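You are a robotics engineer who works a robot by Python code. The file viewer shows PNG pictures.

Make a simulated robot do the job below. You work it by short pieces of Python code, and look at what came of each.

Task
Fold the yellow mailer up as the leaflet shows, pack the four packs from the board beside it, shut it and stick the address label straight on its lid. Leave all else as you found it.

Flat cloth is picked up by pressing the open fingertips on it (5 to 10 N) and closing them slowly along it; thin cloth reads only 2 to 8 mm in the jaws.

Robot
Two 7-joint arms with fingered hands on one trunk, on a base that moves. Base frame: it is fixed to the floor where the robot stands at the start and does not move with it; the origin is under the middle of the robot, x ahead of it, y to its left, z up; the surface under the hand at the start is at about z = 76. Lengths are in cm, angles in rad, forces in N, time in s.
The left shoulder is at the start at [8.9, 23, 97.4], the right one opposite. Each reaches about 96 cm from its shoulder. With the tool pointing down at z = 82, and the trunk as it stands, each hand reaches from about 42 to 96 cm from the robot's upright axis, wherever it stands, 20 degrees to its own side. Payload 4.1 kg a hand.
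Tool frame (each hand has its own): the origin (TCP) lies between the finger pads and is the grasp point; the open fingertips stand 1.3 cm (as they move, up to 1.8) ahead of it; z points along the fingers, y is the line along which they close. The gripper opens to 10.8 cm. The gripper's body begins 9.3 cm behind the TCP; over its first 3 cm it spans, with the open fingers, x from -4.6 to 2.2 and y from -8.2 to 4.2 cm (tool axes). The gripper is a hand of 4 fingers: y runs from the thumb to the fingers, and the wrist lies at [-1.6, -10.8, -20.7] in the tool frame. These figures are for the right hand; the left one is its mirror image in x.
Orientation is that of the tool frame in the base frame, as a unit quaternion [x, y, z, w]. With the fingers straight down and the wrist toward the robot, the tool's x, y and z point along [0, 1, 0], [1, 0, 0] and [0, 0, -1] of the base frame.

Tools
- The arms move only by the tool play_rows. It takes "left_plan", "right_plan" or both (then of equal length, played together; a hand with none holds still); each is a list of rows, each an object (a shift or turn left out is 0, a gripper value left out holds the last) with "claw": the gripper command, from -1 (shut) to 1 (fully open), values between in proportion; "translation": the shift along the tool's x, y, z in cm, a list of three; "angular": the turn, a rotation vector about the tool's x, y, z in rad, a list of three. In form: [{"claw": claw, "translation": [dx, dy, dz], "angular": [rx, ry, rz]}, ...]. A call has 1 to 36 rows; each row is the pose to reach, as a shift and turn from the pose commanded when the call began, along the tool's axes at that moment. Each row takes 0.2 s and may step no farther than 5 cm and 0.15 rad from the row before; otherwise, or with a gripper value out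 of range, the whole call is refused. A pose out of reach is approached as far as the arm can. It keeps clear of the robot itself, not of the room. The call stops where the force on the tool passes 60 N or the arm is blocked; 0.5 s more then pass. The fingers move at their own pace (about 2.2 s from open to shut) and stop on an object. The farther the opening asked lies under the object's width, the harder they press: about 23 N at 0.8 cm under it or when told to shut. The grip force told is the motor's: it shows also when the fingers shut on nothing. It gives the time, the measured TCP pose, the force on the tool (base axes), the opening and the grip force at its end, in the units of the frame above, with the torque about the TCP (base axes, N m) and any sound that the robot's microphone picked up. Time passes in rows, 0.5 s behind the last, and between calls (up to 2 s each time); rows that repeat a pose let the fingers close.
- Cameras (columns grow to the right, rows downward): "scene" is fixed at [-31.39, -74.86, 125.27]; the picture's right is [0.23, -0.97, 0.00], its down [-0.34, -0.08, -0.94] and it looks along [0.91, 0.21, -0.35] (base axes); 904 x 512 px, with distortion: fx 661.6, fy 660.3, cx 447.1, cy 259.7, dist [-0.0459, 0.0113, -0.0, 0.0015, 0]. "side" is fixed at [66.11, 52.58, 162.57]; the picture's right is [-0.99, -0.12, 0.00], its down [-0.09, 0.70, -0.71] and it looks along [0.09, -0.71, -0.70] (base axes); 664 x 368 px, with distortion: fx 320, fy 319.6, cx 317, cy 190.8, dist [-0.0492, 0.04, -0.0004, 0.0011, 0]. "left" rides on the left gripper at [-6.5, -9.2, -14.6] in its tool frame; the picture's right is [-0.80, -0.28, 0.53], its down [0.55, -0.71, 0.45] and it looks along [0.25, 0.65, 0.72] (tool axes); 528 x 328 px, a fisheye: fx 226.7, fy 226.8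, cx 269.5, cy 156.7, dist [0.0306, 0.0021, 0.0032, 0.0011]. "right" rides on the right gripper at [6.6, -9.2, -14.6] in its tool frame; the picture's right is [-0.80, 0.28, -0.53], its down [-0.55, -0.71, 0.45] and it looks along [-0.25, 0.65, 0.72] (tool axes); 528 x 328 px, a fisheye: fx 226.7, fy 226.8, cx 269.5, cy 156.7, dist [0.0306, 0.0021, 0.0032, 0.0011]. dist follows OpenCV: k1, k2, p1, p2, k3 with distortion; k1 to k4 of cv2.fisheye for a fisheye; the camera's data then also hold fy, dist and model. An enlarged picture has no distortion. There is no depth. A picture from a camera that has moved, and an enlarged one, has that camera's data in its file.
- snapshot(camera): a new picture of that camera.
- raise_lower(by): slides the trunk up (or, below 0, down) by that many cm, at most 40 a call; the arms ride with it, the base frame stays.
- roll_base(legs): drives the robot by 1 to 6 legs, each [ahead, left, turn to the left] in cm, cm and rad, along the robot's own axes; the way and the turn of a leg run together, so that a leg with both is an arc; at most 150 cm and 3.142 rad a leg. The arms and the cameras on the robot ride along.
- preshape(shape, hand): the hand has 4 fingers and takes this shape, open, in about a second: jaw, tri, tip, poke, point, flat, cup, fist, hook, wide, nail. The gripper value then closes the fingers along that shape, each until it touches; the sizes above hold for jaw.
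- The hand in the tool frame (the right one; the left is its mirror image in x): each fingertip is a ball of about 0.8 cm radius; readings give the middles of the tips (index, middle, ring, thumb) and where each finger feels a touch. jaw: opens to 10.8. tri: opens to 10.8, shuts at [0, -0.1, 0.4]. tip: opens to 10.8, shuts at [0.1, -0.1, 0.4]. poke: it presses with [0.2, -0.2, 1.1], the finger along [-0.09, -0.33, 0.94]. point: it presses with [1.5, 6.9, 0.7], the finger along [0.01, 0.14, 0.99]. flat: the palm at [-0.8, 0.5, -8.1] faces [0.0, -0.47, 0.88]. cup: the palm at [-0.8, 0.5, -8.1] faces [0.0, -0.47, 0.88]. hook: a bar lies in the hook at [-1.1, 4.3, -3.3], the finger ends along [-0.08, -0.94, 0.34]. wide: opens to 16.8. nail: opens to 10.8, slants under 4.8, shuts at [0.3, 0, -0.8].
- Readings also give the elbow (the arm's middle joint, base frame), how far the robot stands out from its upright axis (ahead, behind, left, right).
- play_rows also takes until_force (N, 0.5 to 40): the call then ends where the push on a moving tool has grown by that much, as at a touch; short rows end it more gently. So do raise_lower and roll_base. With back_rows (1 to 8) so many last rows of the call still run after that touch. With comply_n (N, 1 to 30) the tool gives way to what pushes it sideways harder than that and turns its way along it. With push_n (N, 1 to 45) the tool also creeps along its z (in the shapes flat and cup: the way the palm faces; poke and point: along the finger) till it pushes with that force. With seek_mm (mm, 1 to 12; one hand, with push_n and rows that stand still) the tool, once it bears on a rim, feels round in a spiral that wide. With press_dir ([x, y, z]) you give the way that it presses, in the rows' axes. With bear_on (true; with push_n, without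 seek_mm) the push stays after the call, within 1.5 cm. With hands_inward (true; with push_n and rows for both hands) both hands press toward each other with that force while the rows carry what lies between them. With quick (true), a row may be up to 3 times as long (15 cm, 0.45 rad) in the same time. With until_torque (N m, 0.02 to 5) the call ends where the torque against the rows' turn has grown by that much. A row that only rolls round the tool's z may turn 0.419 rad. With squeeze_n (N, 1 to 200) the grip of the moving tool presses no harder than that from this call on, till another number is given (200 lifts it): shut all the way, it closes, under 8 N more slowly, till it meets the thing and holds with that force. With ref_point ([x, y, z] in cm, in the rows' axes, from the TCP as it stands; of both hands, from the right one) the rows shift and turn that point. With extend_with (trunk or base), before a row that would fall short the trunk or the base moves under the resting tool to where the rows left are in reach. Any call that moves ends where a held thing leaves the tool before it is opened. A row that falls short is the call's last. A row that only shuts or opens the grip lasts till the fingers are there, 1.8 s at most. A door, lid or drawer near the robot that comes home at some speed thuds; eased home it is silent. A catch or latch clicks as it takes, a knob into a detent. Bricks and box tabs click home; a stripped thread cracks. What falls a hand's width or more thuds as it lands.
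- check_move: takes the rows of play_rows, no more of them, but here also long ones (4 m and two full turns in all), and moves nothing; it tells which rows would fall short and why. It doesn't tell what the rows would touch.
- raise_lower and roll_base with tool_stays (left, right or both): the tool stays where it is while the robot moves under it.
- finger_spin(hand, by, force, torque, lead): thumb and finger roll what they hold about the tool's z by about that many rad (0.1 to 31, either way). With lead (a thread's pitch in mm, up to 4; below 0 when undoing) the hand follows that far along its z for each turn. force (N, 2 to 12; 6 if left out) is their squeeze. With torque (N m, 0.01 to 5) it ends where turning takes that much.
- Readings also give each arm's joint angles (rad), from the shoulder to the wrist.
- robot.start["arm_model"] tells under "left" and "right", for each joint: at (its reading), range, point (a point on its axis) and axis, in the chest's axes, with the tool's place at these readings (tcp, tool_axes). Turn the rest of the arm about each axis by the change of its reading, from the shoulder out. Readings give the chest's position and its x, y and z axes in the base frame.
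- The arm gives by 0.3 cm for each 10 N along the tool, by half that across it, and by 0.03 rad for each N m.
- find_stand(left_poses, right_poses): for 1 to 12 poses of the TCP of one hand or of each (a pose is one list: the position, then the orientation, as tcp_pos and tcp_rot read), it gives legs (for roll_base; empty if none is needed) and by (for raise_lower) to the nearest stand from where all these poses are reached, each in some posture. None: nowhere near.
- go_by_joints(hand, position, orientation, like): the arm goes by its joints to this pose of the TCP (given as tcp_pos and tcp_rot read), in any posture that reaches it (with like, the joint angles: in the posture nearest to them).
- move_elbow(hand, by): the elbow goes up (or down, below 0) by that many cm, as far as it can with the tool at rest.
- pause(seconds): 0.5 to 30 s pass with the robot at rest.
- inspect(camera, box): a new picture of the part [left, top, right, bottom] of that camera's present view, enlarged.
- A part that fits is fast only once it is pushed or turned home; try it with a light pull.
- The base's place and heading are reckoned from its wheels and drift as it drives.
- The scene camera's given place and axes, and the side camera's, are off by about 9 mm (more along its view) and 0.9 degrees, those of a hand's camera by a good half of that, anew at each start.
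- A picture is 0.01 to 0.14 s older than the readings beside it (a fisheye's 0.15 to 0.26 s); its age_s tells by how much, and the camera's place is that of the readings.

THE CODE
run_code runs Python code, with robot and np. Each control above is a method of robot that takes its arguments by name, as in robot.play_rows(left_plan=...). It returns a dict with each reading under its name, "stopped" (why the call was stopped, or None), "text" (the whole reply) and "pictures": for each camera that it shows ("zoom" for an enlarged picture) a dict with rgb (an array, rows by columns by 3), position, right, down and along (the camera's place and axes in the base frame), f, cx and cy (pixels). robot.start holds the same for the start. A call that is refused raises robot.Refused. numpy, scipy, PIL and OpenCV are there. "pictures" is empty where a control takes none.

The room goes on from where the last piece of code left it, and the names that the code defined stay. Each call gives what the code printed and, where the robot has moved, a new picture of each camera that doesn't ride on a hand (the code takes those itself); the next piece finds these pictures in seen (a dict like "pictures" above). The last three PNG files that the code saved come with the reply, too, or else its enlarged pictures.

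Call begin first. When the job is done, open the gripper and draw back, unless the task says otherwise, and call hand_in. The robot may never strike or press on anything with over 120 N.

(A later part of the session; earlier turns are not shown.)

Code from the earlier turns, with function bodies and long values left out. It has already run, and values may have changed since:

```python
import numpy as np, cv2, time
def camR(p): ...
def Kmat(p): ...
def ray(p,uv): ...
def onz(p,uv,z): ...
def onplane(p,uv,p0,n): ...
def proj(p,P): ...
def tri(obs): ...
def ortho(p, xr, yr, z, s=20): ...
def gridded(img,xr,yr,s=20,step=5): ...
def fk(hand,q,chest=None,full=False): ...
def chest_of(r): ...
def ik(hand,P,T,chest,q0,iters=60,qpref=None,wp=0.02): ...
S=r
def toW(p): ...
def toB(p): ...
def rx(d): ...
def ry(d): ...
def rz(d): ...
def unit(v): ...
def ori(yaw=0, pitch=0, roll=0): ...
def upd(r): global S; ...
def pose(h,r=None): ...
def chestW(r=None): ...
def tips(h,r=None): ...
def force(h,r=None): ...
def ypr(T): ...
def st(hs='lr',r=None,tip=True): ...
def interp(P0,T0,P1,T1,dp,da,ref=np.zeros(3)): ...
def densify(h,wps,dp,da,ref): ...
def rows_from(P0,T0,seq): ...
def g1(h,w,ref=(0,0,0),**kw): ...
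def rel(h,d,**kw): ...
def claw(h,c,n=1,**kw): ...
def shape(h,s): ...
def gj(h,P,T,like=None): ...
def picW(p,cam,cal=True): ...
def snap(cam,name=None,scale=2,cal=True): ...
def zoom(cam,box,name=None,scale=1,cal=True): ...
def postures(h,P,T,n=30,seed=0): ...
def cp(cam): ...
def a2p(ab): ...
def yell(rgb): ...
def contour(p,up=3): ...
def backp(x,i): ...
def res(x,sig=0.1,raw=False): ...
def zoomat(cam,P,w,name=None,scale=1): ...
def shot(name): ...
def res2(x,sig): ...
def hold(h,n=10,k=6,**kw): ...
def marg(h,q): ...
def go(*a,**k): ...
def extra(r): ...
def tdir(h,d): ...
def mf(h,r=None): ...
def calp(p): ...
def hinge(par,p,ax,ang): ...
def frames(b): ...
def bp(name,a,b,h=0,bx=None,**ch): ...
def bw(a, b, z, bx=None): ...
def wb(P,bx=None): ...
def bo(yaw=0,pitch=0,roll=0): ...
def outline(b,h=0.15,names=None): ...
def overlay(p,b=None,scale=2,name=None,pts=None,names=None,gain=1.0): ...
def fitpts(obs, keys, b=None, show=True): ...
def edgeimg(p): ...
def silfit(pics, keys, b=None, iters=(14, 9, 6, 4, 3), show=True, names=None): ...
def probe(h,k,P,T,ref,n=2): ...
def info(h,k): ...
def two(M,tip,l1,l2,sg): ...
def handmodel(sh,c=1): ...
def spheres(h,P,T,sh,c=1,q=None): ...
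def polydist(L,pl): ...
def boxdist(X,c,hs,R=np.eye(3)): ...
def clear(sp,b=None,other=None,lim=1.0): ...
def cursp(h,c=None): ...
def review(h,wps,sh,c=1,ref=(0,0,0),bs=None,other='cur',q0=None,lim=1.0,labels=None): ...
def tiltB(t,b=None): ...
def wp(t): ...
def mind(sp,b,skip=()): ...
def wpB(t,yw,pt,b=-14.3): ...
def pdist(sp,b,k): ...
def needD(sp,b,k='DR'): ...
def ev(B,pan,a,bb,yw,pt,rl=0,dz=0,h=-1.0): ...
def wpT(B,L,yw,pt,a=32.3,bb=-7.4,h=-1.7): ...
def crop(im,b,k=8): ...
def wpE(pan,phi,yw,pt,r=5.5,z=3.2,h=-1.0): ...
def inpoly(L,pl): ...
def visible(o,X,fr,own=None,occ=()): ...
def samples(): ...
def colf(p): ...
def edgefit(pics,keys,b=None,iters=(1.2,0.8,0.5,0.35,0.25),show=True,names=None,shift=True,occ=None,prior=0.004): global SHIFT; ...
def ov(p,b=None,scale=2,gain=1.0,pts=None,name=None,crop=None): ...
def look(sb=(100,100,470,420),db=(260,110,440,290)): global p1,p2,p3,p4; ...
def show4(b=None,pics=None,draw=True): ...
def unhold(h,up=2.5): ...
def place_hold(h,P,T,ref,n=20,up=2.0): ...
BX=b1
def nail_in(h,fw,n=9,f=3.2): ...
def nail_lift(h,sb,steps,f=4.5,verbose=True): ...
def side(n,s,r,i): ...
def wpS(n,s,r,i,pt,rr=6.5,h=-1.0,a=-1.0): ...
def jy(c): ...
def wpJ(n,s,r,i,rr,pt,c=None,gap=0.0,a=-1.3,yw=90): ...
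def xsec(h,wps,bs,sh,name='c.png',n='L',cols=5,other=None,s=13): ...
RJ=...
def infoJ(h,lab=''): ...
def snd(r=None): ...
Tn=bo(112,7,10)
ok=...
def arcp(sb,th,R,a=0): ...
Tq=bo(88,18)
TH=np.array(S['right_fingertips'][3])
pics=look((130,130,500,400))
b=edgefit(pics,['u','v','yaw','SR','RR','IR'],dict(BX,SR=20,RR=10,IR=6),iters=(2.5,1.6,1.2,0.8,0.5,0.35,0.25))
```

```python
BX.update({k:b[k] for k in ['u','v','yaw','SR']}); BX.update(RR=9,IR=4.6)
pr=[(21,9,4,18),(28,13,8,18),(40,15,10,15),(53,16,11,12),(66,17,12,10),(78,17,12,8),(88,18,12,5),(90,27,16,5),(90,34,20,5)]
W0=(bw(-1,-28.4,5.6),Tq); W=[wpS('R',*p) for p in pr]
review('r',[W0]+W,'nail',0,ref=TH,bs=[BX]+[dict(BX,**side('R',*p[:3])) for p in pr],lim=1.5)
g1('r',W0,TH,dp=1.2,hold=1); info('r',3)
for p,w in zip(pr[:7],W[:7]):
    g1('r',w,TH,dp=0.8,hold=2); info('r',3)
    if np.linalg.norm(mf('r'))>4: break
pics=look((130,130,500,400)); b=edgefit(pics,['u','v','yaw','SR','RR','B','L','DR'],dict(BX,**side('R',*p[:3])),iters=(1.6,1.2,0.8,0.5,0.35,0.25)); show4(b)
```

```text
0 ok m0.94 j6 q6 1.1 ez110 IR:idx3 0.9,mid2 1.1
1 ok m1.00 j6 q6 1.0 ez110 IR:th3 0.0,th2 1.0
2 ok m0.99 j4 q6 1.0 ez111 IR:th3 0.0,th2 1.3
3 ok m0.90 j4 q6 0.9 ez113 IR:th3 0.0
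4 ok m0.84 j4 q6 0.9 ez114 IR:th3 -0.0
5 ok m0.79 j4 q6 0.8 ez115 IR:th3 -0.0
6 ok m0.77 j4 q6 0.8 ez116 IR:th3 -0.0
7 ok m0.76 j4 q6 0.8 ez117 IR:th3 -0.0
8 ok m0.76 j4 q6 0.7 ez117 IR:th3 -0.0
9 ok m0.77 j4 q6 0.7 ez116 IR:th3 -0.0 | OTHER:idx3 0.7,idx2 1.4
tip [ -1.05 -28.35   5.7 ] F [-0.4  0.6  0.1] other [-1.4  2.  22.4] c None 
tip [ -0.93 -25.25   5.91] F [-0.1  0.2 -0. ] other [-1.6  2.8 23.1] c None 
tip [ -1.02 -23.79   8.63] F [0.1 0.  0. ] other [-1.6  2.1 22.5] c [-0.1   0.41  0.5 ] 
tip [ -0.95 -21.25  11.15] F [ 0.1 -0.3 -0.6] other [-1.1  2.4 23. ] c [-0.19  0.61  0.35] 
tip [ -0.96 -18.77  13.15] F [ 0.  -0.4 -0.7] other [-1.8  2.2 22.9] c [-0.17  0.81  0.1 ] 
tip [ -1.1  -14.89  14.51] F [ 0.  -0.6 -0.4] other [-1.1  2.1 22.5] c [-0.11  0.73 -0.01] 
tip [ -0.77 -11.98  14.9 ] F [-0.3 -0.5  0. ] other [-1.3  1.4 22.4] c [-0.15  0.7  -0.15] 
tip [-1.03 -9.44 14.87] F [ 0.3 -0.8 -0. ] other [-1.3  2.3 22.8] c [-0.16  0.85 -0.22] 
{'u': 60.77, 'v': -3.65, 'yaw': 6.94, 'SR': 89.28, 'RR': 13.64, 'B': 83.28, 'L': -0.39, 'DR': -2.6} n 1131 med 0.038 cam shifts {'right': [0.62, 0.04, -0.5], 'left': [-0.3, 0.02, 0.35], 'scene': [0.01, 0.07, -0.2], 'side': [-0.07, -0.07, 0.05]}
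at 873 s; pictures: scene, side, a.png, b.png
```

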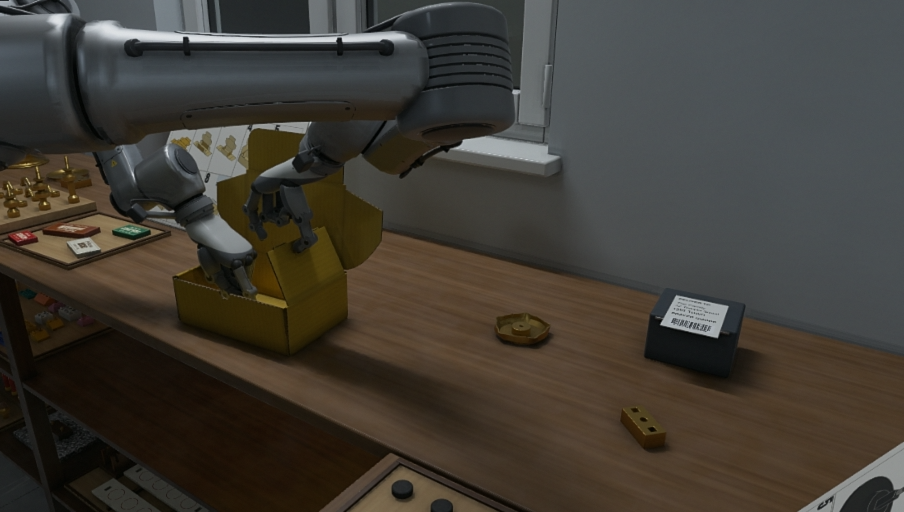

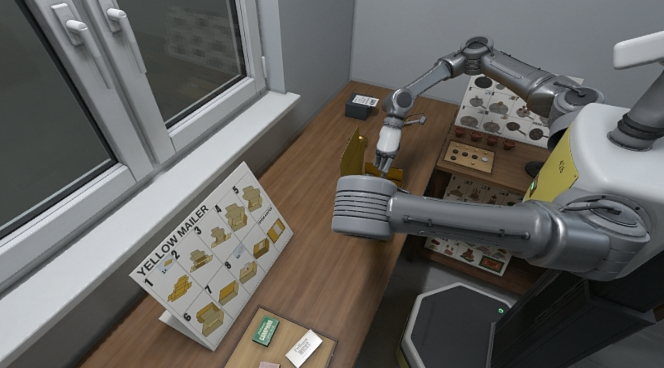

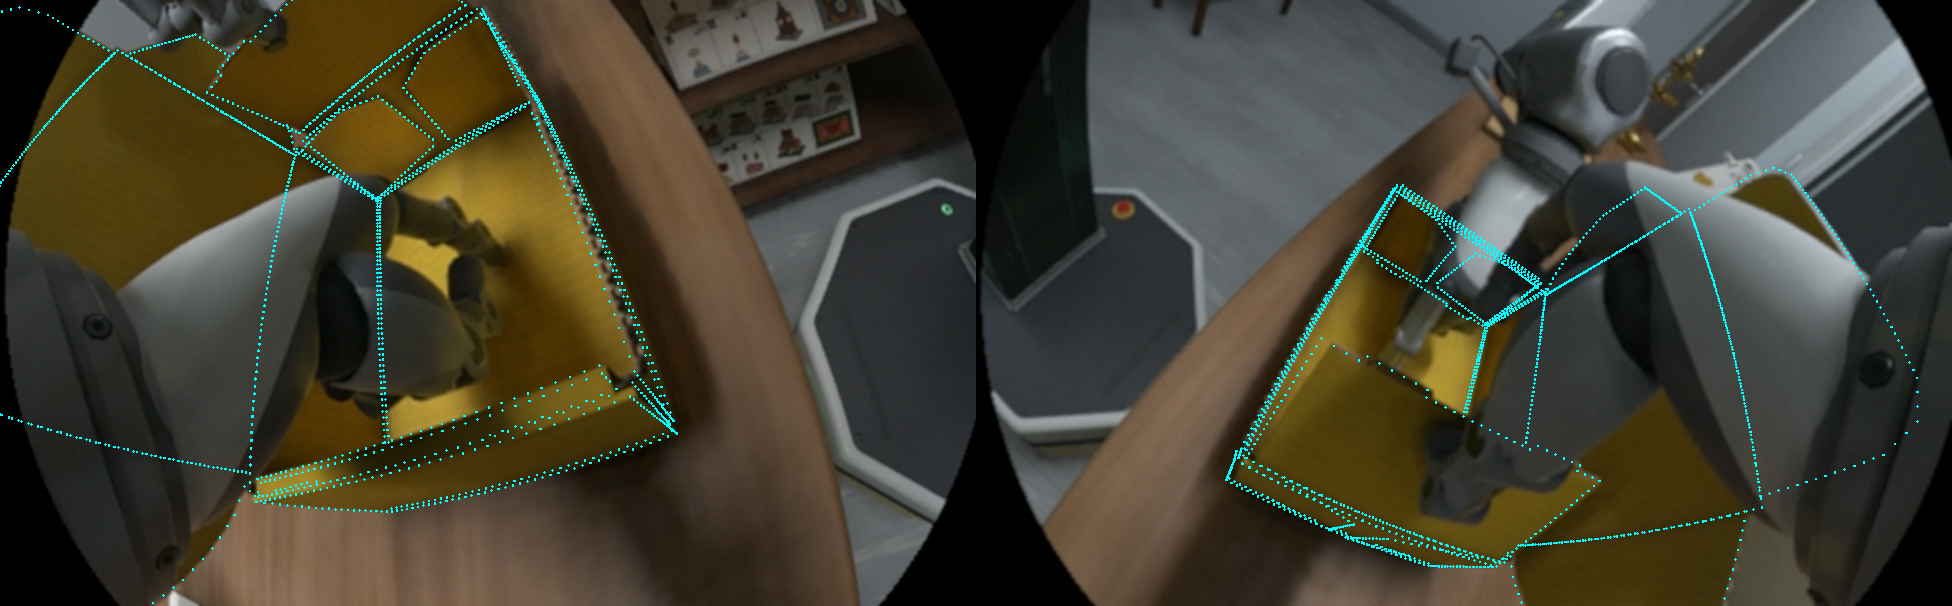

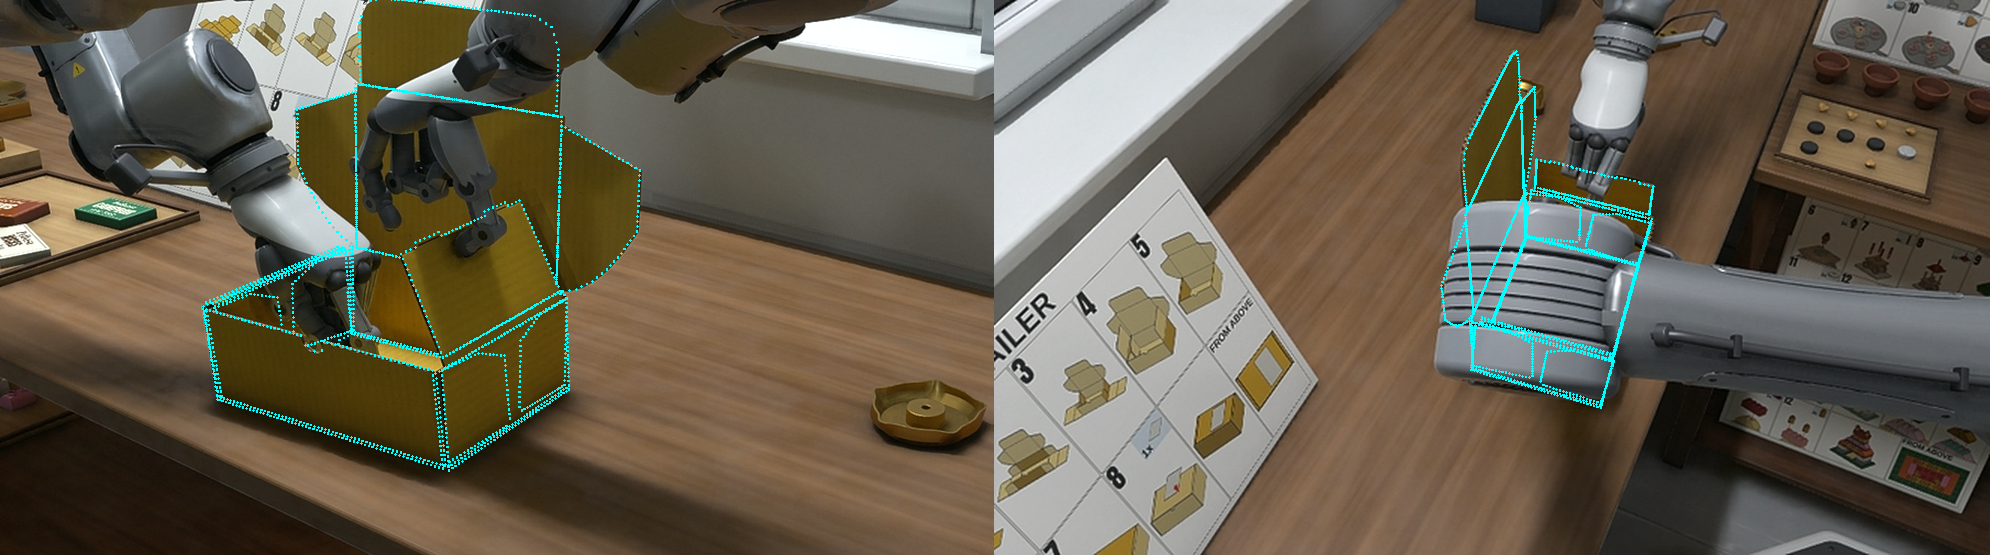

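```python
g1('r',W[7],TH,dp=0.7,hold=2); info('r',3)
for p in [(87,20,15,5),(78,17,13,6),(68,15,12,8),(58,13,10,10),(50,12,9,12)]:
    g1('r',wpS('R',*p),TH,dp=0.9,hold=1); info('r',3)
rel('r',rz(BX['yaw'])@np.array([0,0,8]),dp=1.2); shape('r','jaw'); claw('r',0.55,3)
pics=look((130,130,500,400)); b=edgefit(pics,['u','v','yaw','SR','RR','IR','B','L','F'],dict(BX,SR=55,RR=12,IR=8),iters=(2,1.6,1.2,0.8,0.5,0.35,0.25)); show4(b)
BX.update(b)
WJ=[wpJ('R',*p) for p in RJ]; BJ=[dict(BX,**side('R',*p[:3])) for p in RJ]
q=None
for p,w,b_ in zip(RJ,WJ,BJ):
    print(wb(w[0]),'c %.2f'%w[2],end=' '); q=review('r',[w],'jaw',w[2],bs=[b_],q0=q,labels=[str(p[:3])],lim=1.2)
xsec('r',WJ,BJ,'jaw',cols=6,other=cursp('l'),s=11,n='R')
```

```text
tip [-0.94 -7.41 14.14] F [-0.3 -1.1  0.4] other [-1.5  1.7 22.4] c [ 0.49  0.41 -0.82] 
tip [-1.04 -8.79 14.46] F [-0.4  0.4  0.9] other [-1.5  1.5 21.7] c [-0.1   0.77 -0.39] 
tip [ -1.22 -11.95  14.94] F [0.3 0.  0.9] other [-1.5  0.7 21.6] c [-0.06  0.8  -0.16] 
tip [ -0.78 -14.86  14.58] F [-0.3  0.2  0. ] other [-0.9  1.6 23. ] c None 
tip [ -0.98 -17.78  13.78] F [-0.1 -0.   0.1] other [-1.7  1.4 22.6] c None 
tip [ -1.19 -19.9   12.56] F [ 0.1 -0.3 -0.8] other [-0.6  0.8 22.2] c None 
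{'u': 60.79, 'v': -3.59, 'yaw': 6.77, 'SR': 60.54, 'RR': 13.48, 'IR': 3.86, 'B': 84.04, 'L': -1.24, 'F': 88.26} n 1067 med 0.037 cam shifts {'right': [0.46, -0.02, -0.3], 'left': [-0.25, 0.06, 0.35], 'scene': [0.05, 0.03, -0.27], 'side': [-0.09, -0.03, -0.06]}
[ -1.3  -24.2   10.76] c 0.55 (48, 13, 13) ok m0.87 j6 q6 1.1 ez111 IR:mid3 -0.3,ring3 -0.1
[ -1.3  -21.05  12.29] c 0.55 (60, 15, 15) ok m0.94 j6 q6 1.1 ez112 IR:mid3 -0.0,idx3 -0.0
[ -1.3  -17.75  13.01] c 0.55 (72, 17, 16) ok m0.93 j4 q6 1.0 ez112 IR:mid3 -0.0,idx3 -0.0
[ -1.3  -14.67  12.91] c 0.55 (82, 20, 18) ok m0.89 j4 q6 0.9 ez111 IR:idx3 -0.0,mid3 -0.0
[ -1.3  -12.23  11.99] c 0.55 (88, 25, 22) ok m0.88 j4 q6 0.9 ez110 IR:idx3 -0.0,mid3 -0.0
[ -1.3  -10.9   10.65] c 0.55 (88, 33, 29) ok m0.90 j4 q6 0.9 ez108 IR:idx3 -0.0,mid3 -0.0
[ -1.3  -10.03   9.3 ] c 0.55 (88, 40, 36) ok m0.91 j4 q6 0.9 ez107 IR:idx3 -0.0,mid3 -0.0
[-1.3  -8.82  8.09] c 0.31 (89, 47, 43) ok m0.91 j4 q6 0.8 ez107 EFR:th3 0.2 | SR:th3 0.2 | RR:th3 0.8 | IR:idx3 -0.0,mid3 -0.0
[-1.3  -8.6   7.06] c 0.26 (90, 53, 48) ok m0.90 j4 q6 0.8 ez107 EBR:th3 1.2 | EFR:th3 -0.0 | SR:th3 0.1,th2 0.9 | RR:th3 0.9,th2 1.0 | IR:idx3 -0.0,mid3 -0.0
[-1.3  -8.68  6.28] c 0.18 (90, 59, 53) ok m0.90 j4 q6 0.8 ez108 EBR:th3 1.1 | EFR:th3 -0.0,th2 1.0 | SR:th3 0.1,th2 0.7 | RR:th3 0.8,th2 0.8 | IR:mid3 -0.0,idx3 -0.0
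[-1.3  -8.9   5.61] c 0.06 (90, 65, 58) ok m0.89 j4 q6 0.8 ez110 EBR:th3 1.1 | EFR:th3 -0.0,th2 0.8 | SR:th3 0.1,th2 0.6 | RR:th2 0.7,th3 0.7 | IR:mid3 -0.0,idx3 -0.0
[-1.3  -9.16  5.08] c -0.08 (90, 70, 63) ok m0.89 j4 q6 0.8 ez111 EBR:th3 1.1 | EFR:th3 -0.1,th2 0.5 | SR:th3 0.0,th2 0.4 | RR:th2 0.6,th3 0.7 | IR:idx3 -0.0,mid3 -0.0
[-1.3 -9.5  4.6] c -0.22 (90, 75, 68) ok m0.89 j4 q6 0.8 ez111 EBR:th3 1.0 | EFR:th3 -0.1,th2 0.4 | SR:th3 0.0,th2 0.4 | RR:th2 0.5,th3 0.7 | IR:idx3 -0.0,mid3 -0.0
[-1.3  -9.84  4.25] c -0.36 (90, 79, 73) ok m0.89 j4 q6 0.8 ez111 EBR:th3 1.0 | EFR:th3 -0.1,th2 0.4 | SR:th3 0.0,th2 0.4 | RR:th2 0.6,th3 0.8 | IR:idx3 -0.0,mid3 -0.0
[ -1.3  -10.13   3.92] c -0.49 (90, 83, 77) ok m0.89 j4 q6 0.8 ez111 EBR:th3 1.0 | EFR:th3 -0.2,th2 0.3 | SR:th3 -0.1,th2 0.4 | RR:th2 0.6,th3 1.0 | IR:mid3 -0.0,idx3 -0.0
[ -1.3  -10.46   3.66] c -0.62 (90, 86, 82) ok m0.90 j4 q6 0.8 ez111 EBR:th3 0.9 | EFR:th3 -0.2,th2 0.5 | SR:th3 -0.1,th2 0.6 | RR:th2 0.8 | IR:idx3 -0.0,mid3 -0.0
[ -1.3  -10.71   3.45] c -0.71 (90, 88, 86) ok m0.90 j4 q6 0.8 ez111 EBR:th3 0.9 | EFR:th3 -0.2,th2 0.5 | SR:th3 -0.1,th2 0.6 | RR:th2 0.9 | IR:idx3 -0.0,mid3 -0.0
[ -1.3  -10.97   3.3 ] c -0.81 (90, 90, 90) ok m0.91 j4 q6 0.8 ez110 EBR:th3 0.9,ring3 0.9 | EFR:th3 -0.2,th2 0.6 | SR:th3 -0.1,mid3 0.7 | RR:th2 1.1 | IR:mid3 -0.0,ring3 -0.0
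at 884 s; pictures: scene, side, a.png, b.png, c.png
```

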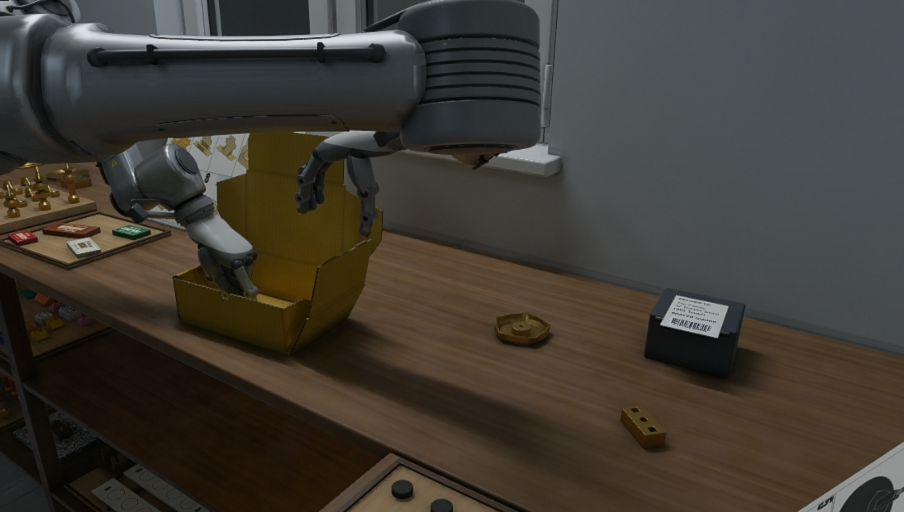

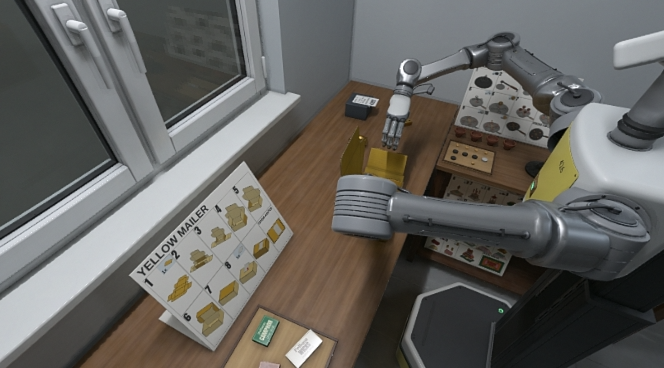

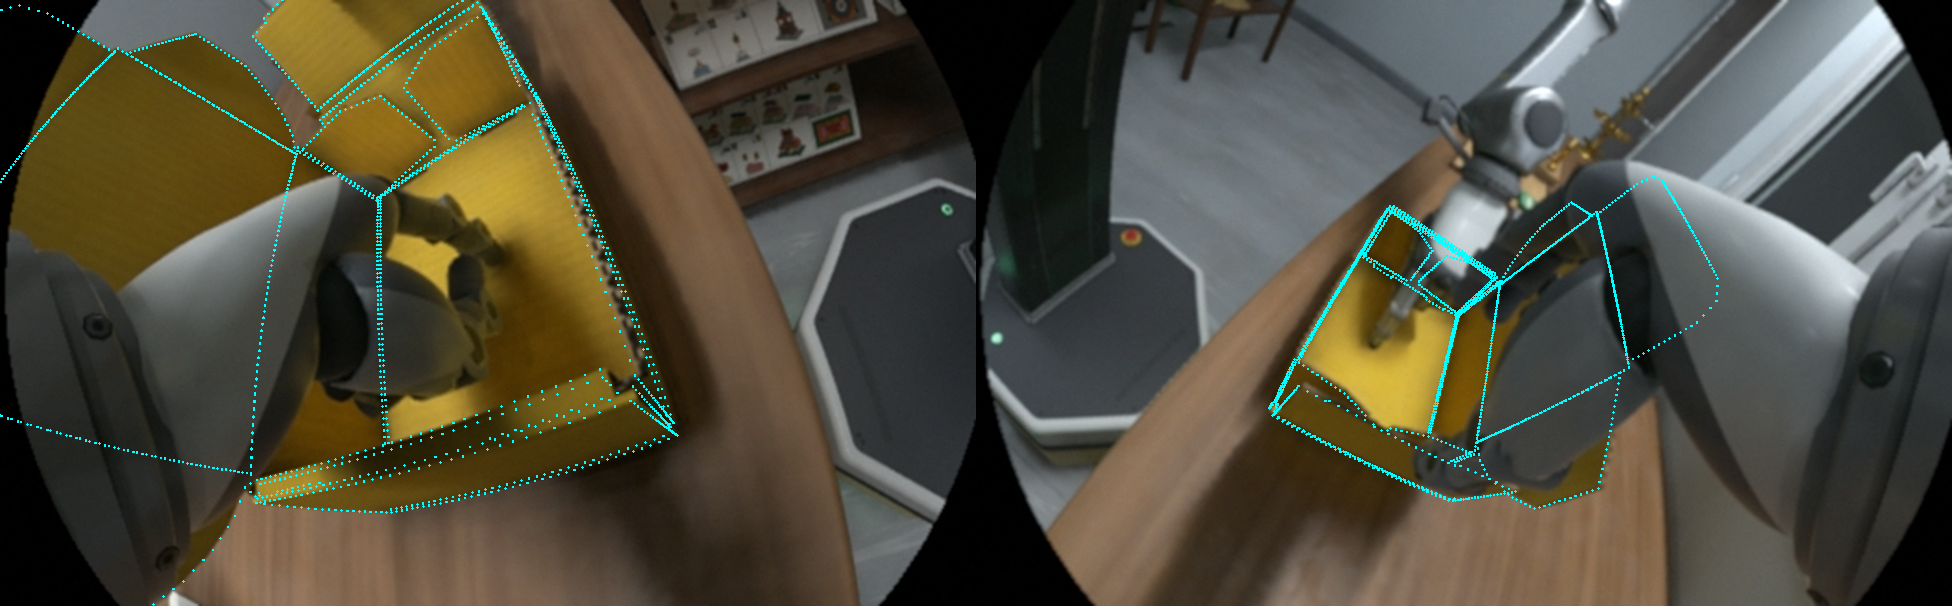

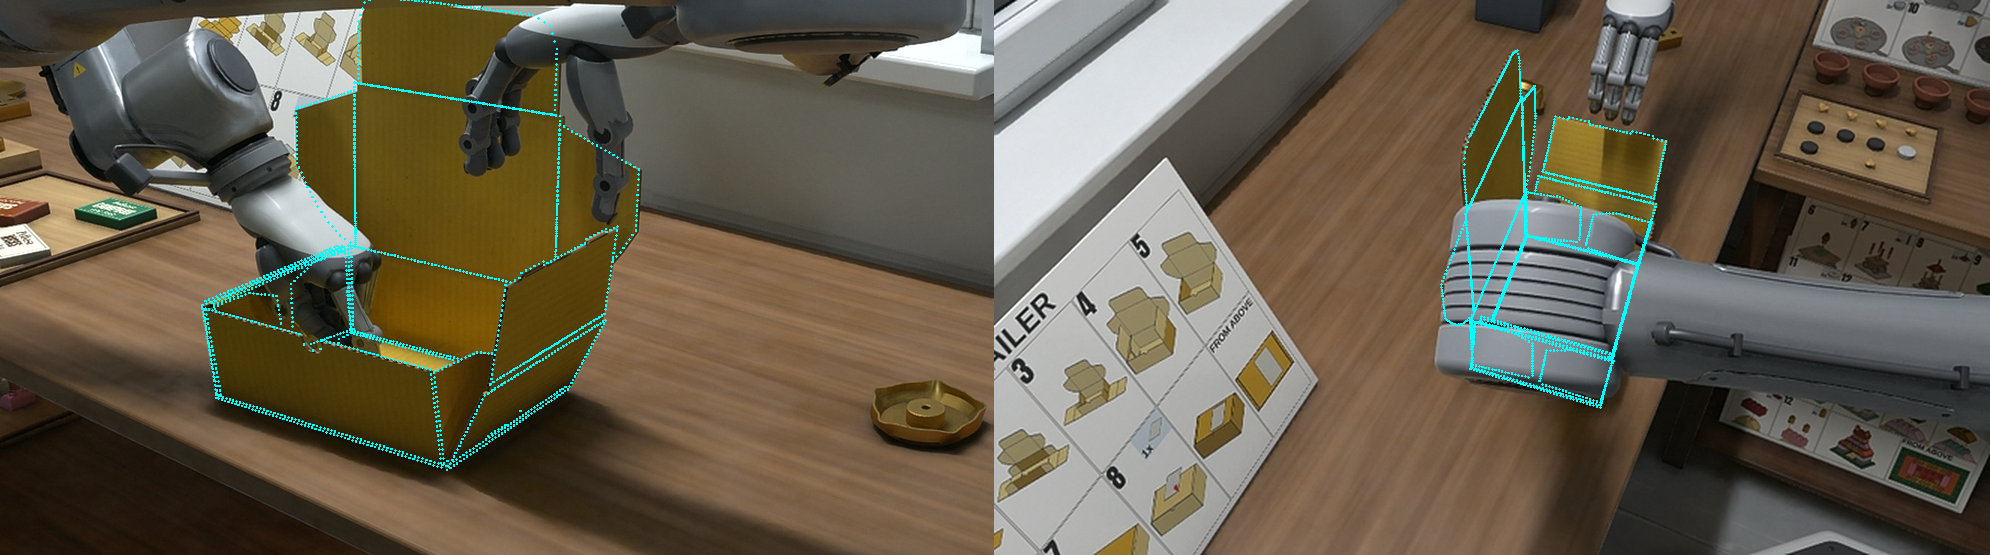

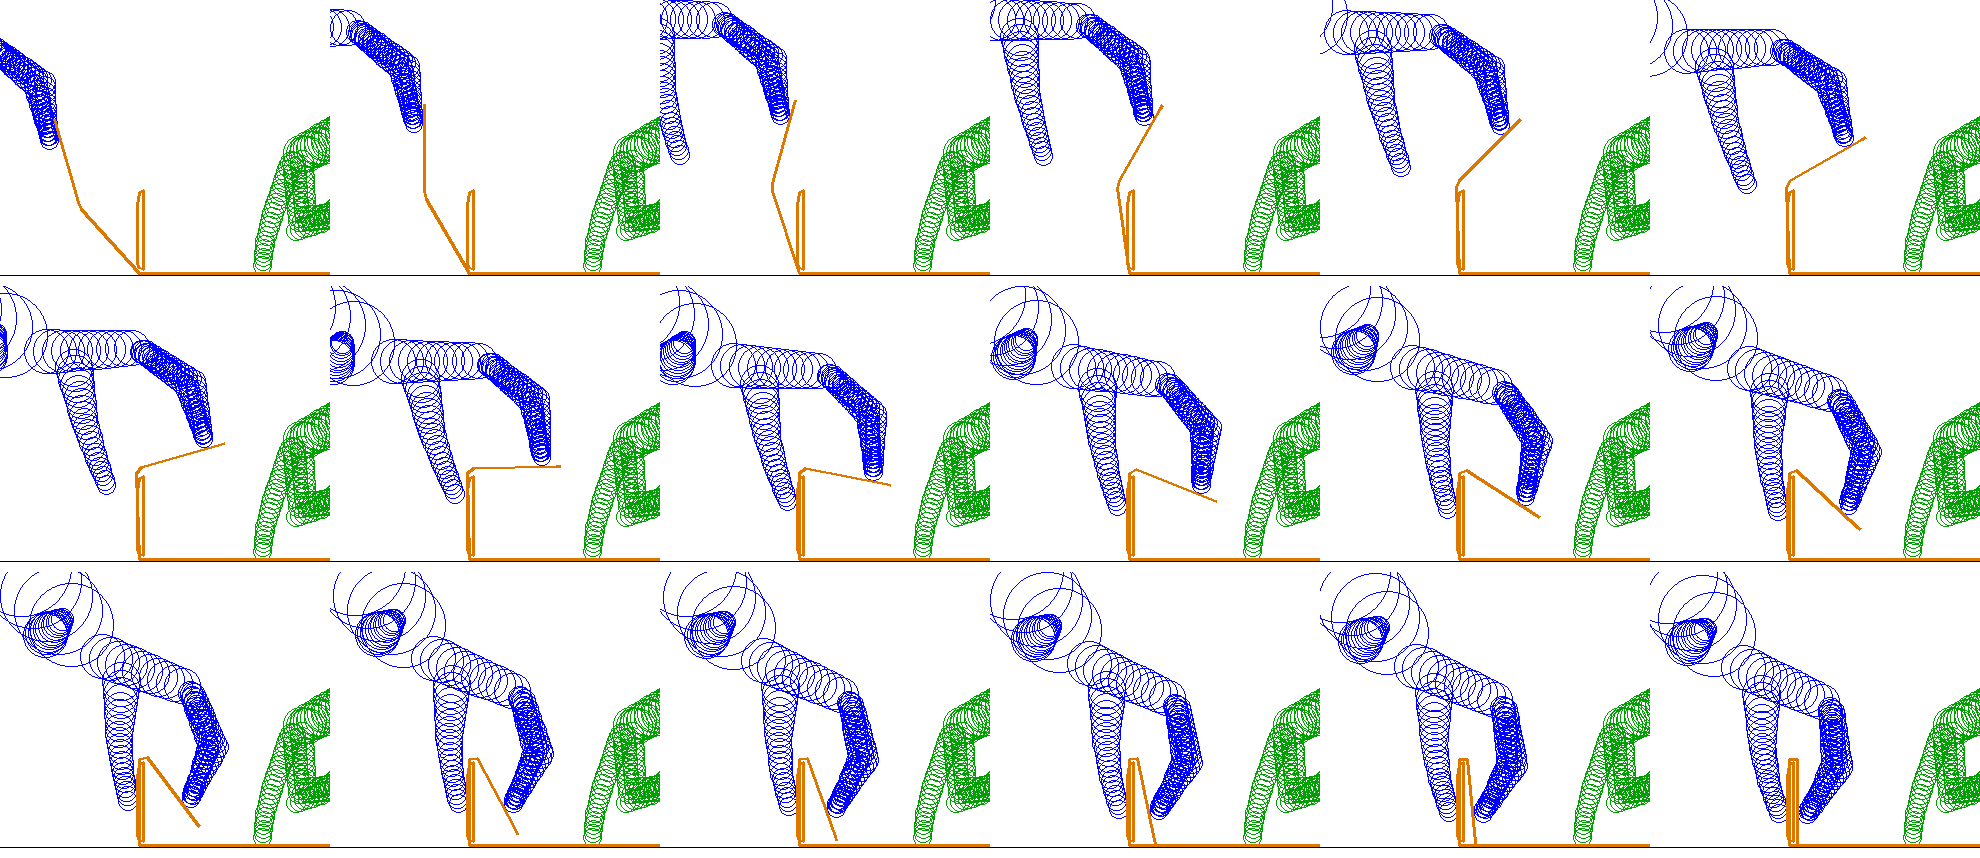

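```python
w0=wpJ('R',44,13,13,6.2,22,0.55)
up=(w0[0]+[0,0,8],w0[1],0.55)
review('r',[up,w0],'jaw',0.55,lim=1.5)
go(r=[up],dp=2); go(r=[w0],dp=1.5,hold=2); infoJ('r')
for p,w in zip(RJ[1:13],WJ[1:13]):
    go(r=w,dp=0.6,hold=3 if p[1]>45 else 1); infoJ('r',p[:3])
    if np.linalg.norm(mf('r'))>9: break
pics=look((130,130,500,400)); b=edgefit(pics,['u','v','yaw','SR','RR','B','L','F'],dict(BX,**side('R',*p[:3]),EFR=90,EBR=90),iters=(1.2,0.8,0.5,0.35,0.25))
show4(b,draw=False)
```

```text
0 ok m0.82 j6 q6 1.2 ez116 
1 ok m0.86 j6 q6 1.1 ez111 
 mid [ -0.52 -20.24  11.58] th [ -0.89 -29.32   8.07] w 8.45 gf 0.1 F [ 0.1  0.1 -0.5] oth [-1.5  2.2 22.4] touch None [] 
(60, 15, 15) mid [ -0.19 -16.37  13.95] th [ -0.56 -25.45  10.44] w 8.45 gf 0.1 F [ 0.5  0.3 -0.1] oth [-2.2  1.  21.8] touch None [] 
(72, 17, 16) mid [ -0.49 -13.15  14.42] th [ -0.87 -22.23  10.91] w 8.45 gf 0.0 F [-0.2 -0.6  0.7] oth [-2.5  1.9 23.6] touch None [] 
(82, 20, 18) mid [-0.26 -9.91 14.31] th [ -0.61 -19.02  10.89] w 8.29 gf 0.0 F [-0.4 -0.6 -0.4] oth [-2.2  1.4 21.5] touch x--- [] 
(88, 25, 22) mid [-0.36 -7.61 13.56] th [ -0.71 -16.55   9.72] w 8.41 gf 0.1 F [ 0.2 -1.3  1.1] oth [-1.7  1.8 23.3] touch x--- [] 
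(88, 33, 29) mid [-0.35 -6.24 12.5 ] th [ -0.71 -15.07   8.41] w 8.32 gf 0.0 F [-0.4 -0.8  0.6] oth [-0.3  0.9 22.1] touch -x-- [] 
(88, 40, 36) mid [-0.3  -5.37 11.23] th [ -0.74 -14.41   6.98] w 8.4 gf 0.1 F [0.6 0.2 1.4] oth [-2.3  1.  22. ] touch -x-- [] 
(89, 47, 43) mid [-0.34 -4.83  9.42] th [ -0.84 -12.83   6.02] w 7.16 gf 0.1 F [-0.2 -1.   1.7] oth [-1.6  1.  21.8] touch -x-- [] 
(90, 53, 48) mid [-0.38 -4.26  7.96] th [ -0.85 -12.21   5.23] w 6.95 gf 0.0 F [-0.1 -1.1  1.5] oth [-1.5  2.1 22.4] touch -x-- [] 
(90, 59, 53) mid [-0.21 -5.14  7.  ] th [ -0.76 -12.36   5.27] w 5.63 gf 0.6 F [ 0.8 -2.7  1.7] oth [-1.7  1.2 21.8] touch xx-x [] 
(90, 65, 58) mid [-0.35 -5.04  5.82] th [ -0.91 -12.4    4.81] w 5.74 gf 0.0 F [0.2 0.5 1.7] oth [-1.6  1.5 22.2] touch x--- [] 
(90, 70, 63) mid [-0.19 -6.16  4.98] th [ -0.88 -12.23   4.36] w 4.44 gf 1.3 F [ 0.3 -0.6  1.9] oth [-1.5  0.9 21.6] touch x-xx [] 
(90, 75, 68) mid [-0.51 -6.54  4.33] th [ -1.22 -12.33   4.13] w 4.03 gf 1.3 F [ 2.  -2.4  2.4] oth [-1.8  1.  21.9] touch x--x [] 
{'u': 60.7, 'v': -3.72, 'yaw': 6.93, 'SR': 91.13, 'RR': 79.76, 'B': 84.34, 'L': -0.81, 'F': 89.0} n 1038 med 0.039 cam shifts {'right': [0.3, -0.28, -0.17], 'left': [-0.27, -0.09, 0.24], 'scene': [0.05, 0.14, -0.31], 'side': [-0.05, -0.08, 0.08]}
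at 906 s; pictures: scene, side, a.png, b.png
```

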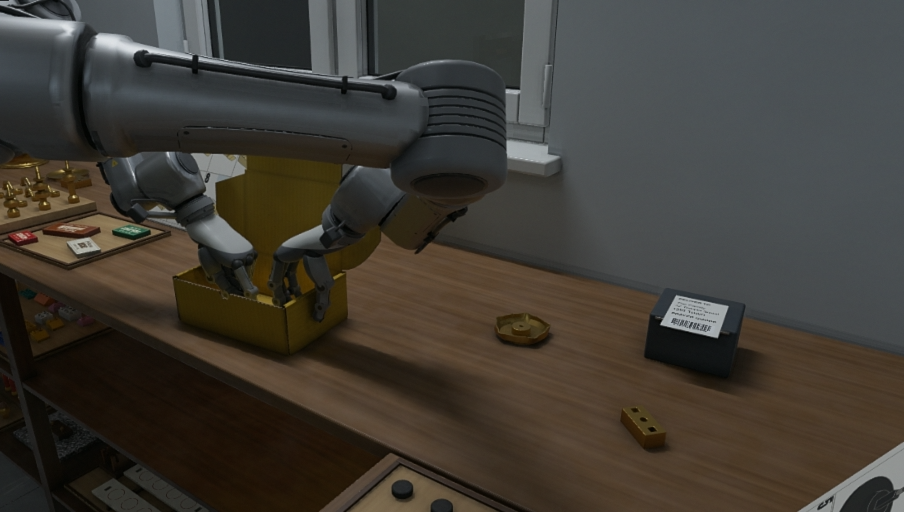

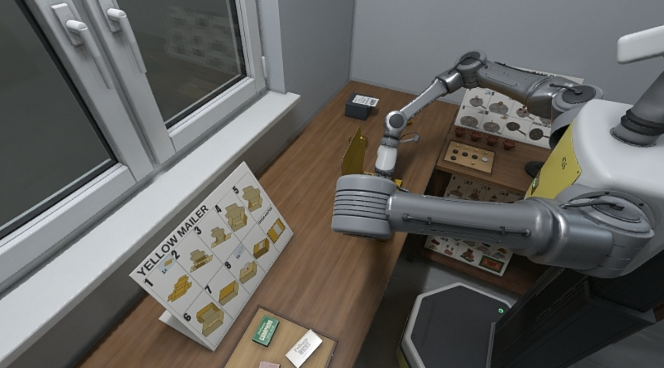

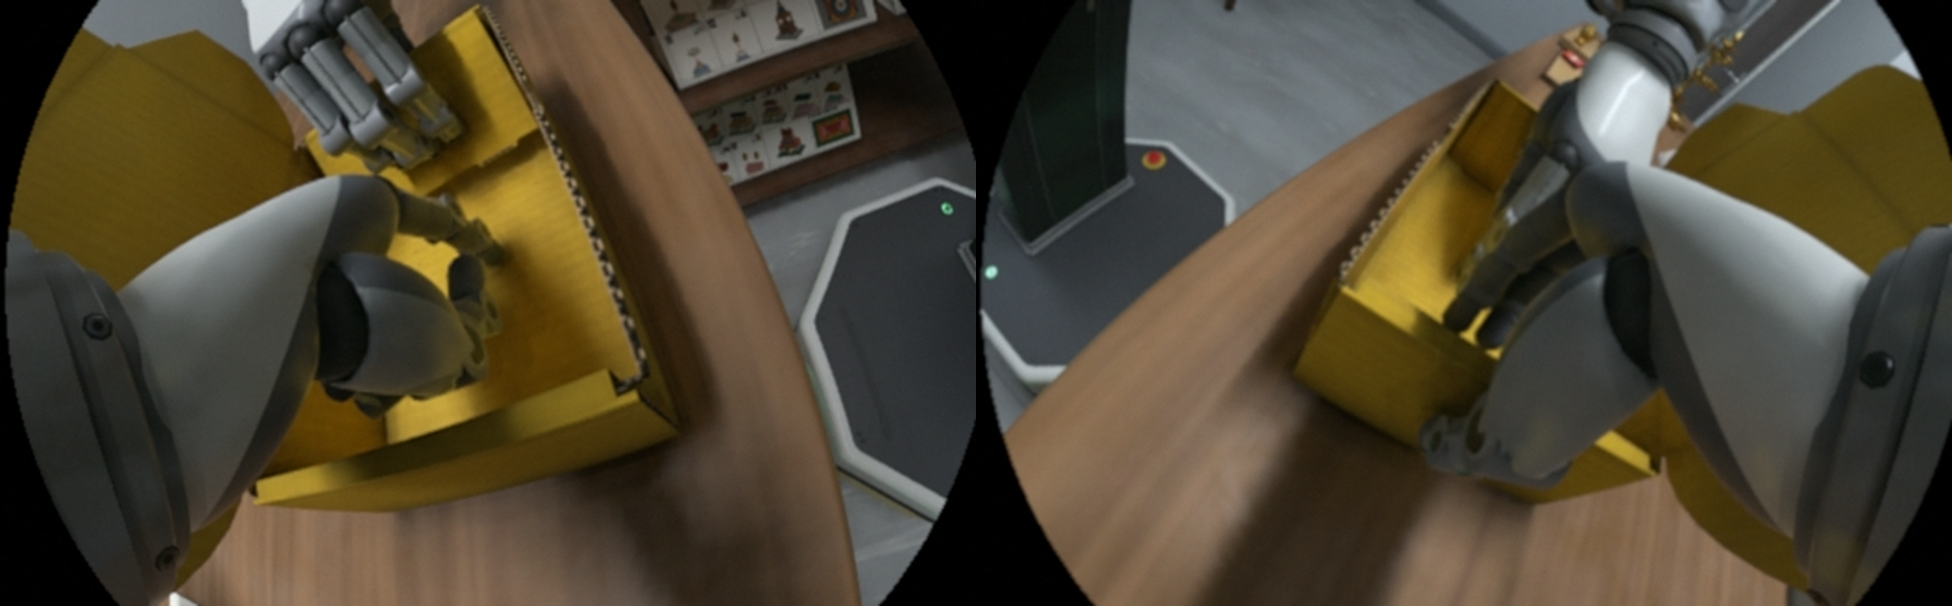

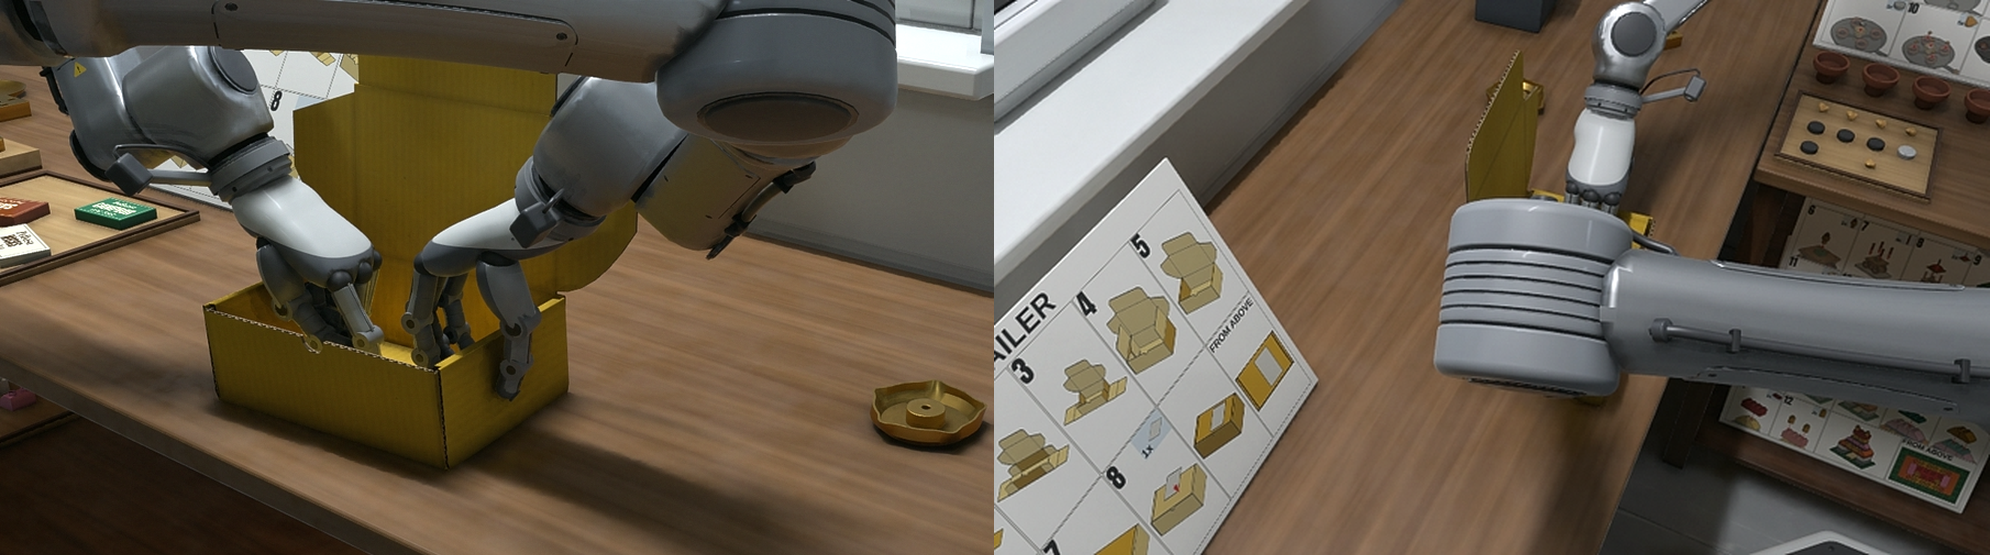

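```python
db=rz(BX['yaw'])@np.array([0.1,-0.1,0])
for p,w in zip(RJ[13:16],WJ[13:16]):
    go(r=(w[0]+db,w[1],w[2]),dp=0.5,hold=3,squeeze_n=22); infoJ('r',p[:3])
    if np.linalg.norm(mf('r'))>10: break
for i in range(10):
    P,T=pose('r'); Fb=mf('r')@rz(BX['yaw'])
    d=np.array([np.clip(Fb[0]*0.02,-.1,.1),np.clip(Fb[1]*0.03-0.1,-.15,.15),0.13 if Fb[2]>-1 else 0])
    go(r=(P+rz(BX['yaw'])@d,T,-1),hold=5,squeeze_n=22); infoJ('r',i)
    if S['right_width']<1.12 or mf('r')[2]<-7 or snd(): break
z1=zoomat('left',bw(-2,-9.5,3),20,'a.png',1.8)
z3=zoomat('scene',bw(-2,-10,6.5),16,'c.png',1.2)
```

```text
(90, 79, 73) mid [-0.18 -7.26  3.83] th [ -1.08 -12.33   3.87] w 3.3 gf 1.0 F [-0.4 -4.2  2.6] oth [-1.5  1.2 22. ] touch x--x [] 
(90, 83, 77) mid [-0.09 -8.17  3.61] th [ -0.98 -12.2    3.77] w 2.64 gf 2.7 F [ 0.5 -4.   1.4] oth [-1.6  1.3 21.8] touch x--x [] 
(90, 86, 82) mid [-0.26 -8.75  3.4 ] th [ -1.22 -12.23   3.57] w 2.34 gf 8.6 F [ 2.5 -1.6  3.7] oth [-1.8  1.4 22.2] touch xxxx [] 
0 mid [-0.06 -8.95  3.75] th [ -1.05 -12.14   3.76] w 2.1 gf 22.3 F [2.2 1.  1.3] oth [-1.6  0.7 21.6] touch xxxx [] 
1 mid [-0.25 -9.26  3.54] th [ -1.18 -12.22   3.73] w 1.86 gf 22.1 F [3.3 1.4 0.2] oth [-2.   1.2 22. ] touch xxxx [] 
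2 mid [-0.09 -9.31  3.73] th [ -1.01 -12.08   3.71] w 1.66 gf 21.9 F [ 1.  -0.1 -0.1] oth [-1.5  0.7 21.8] touch xxxx [] 
3 mid [-0.29 -9.72  3.77] th [ -1.24 -12.12   3.65] w 1.24 gf 22.4 F [ 0.1 -1.9 -1. ] oth [-1.7  1.2 22.3] touch xxxx [] 
4 mid [-0.14 -9.97  3.76] th [ -1.23 -12.06   3.68] w 1.01 gf 22.4 F [ 0.2 -2.8 -1.2] oth [-2.1  2.  22.6] touch xxxx []
at 919 s; pictures: scene, side, a.png, c.png
```

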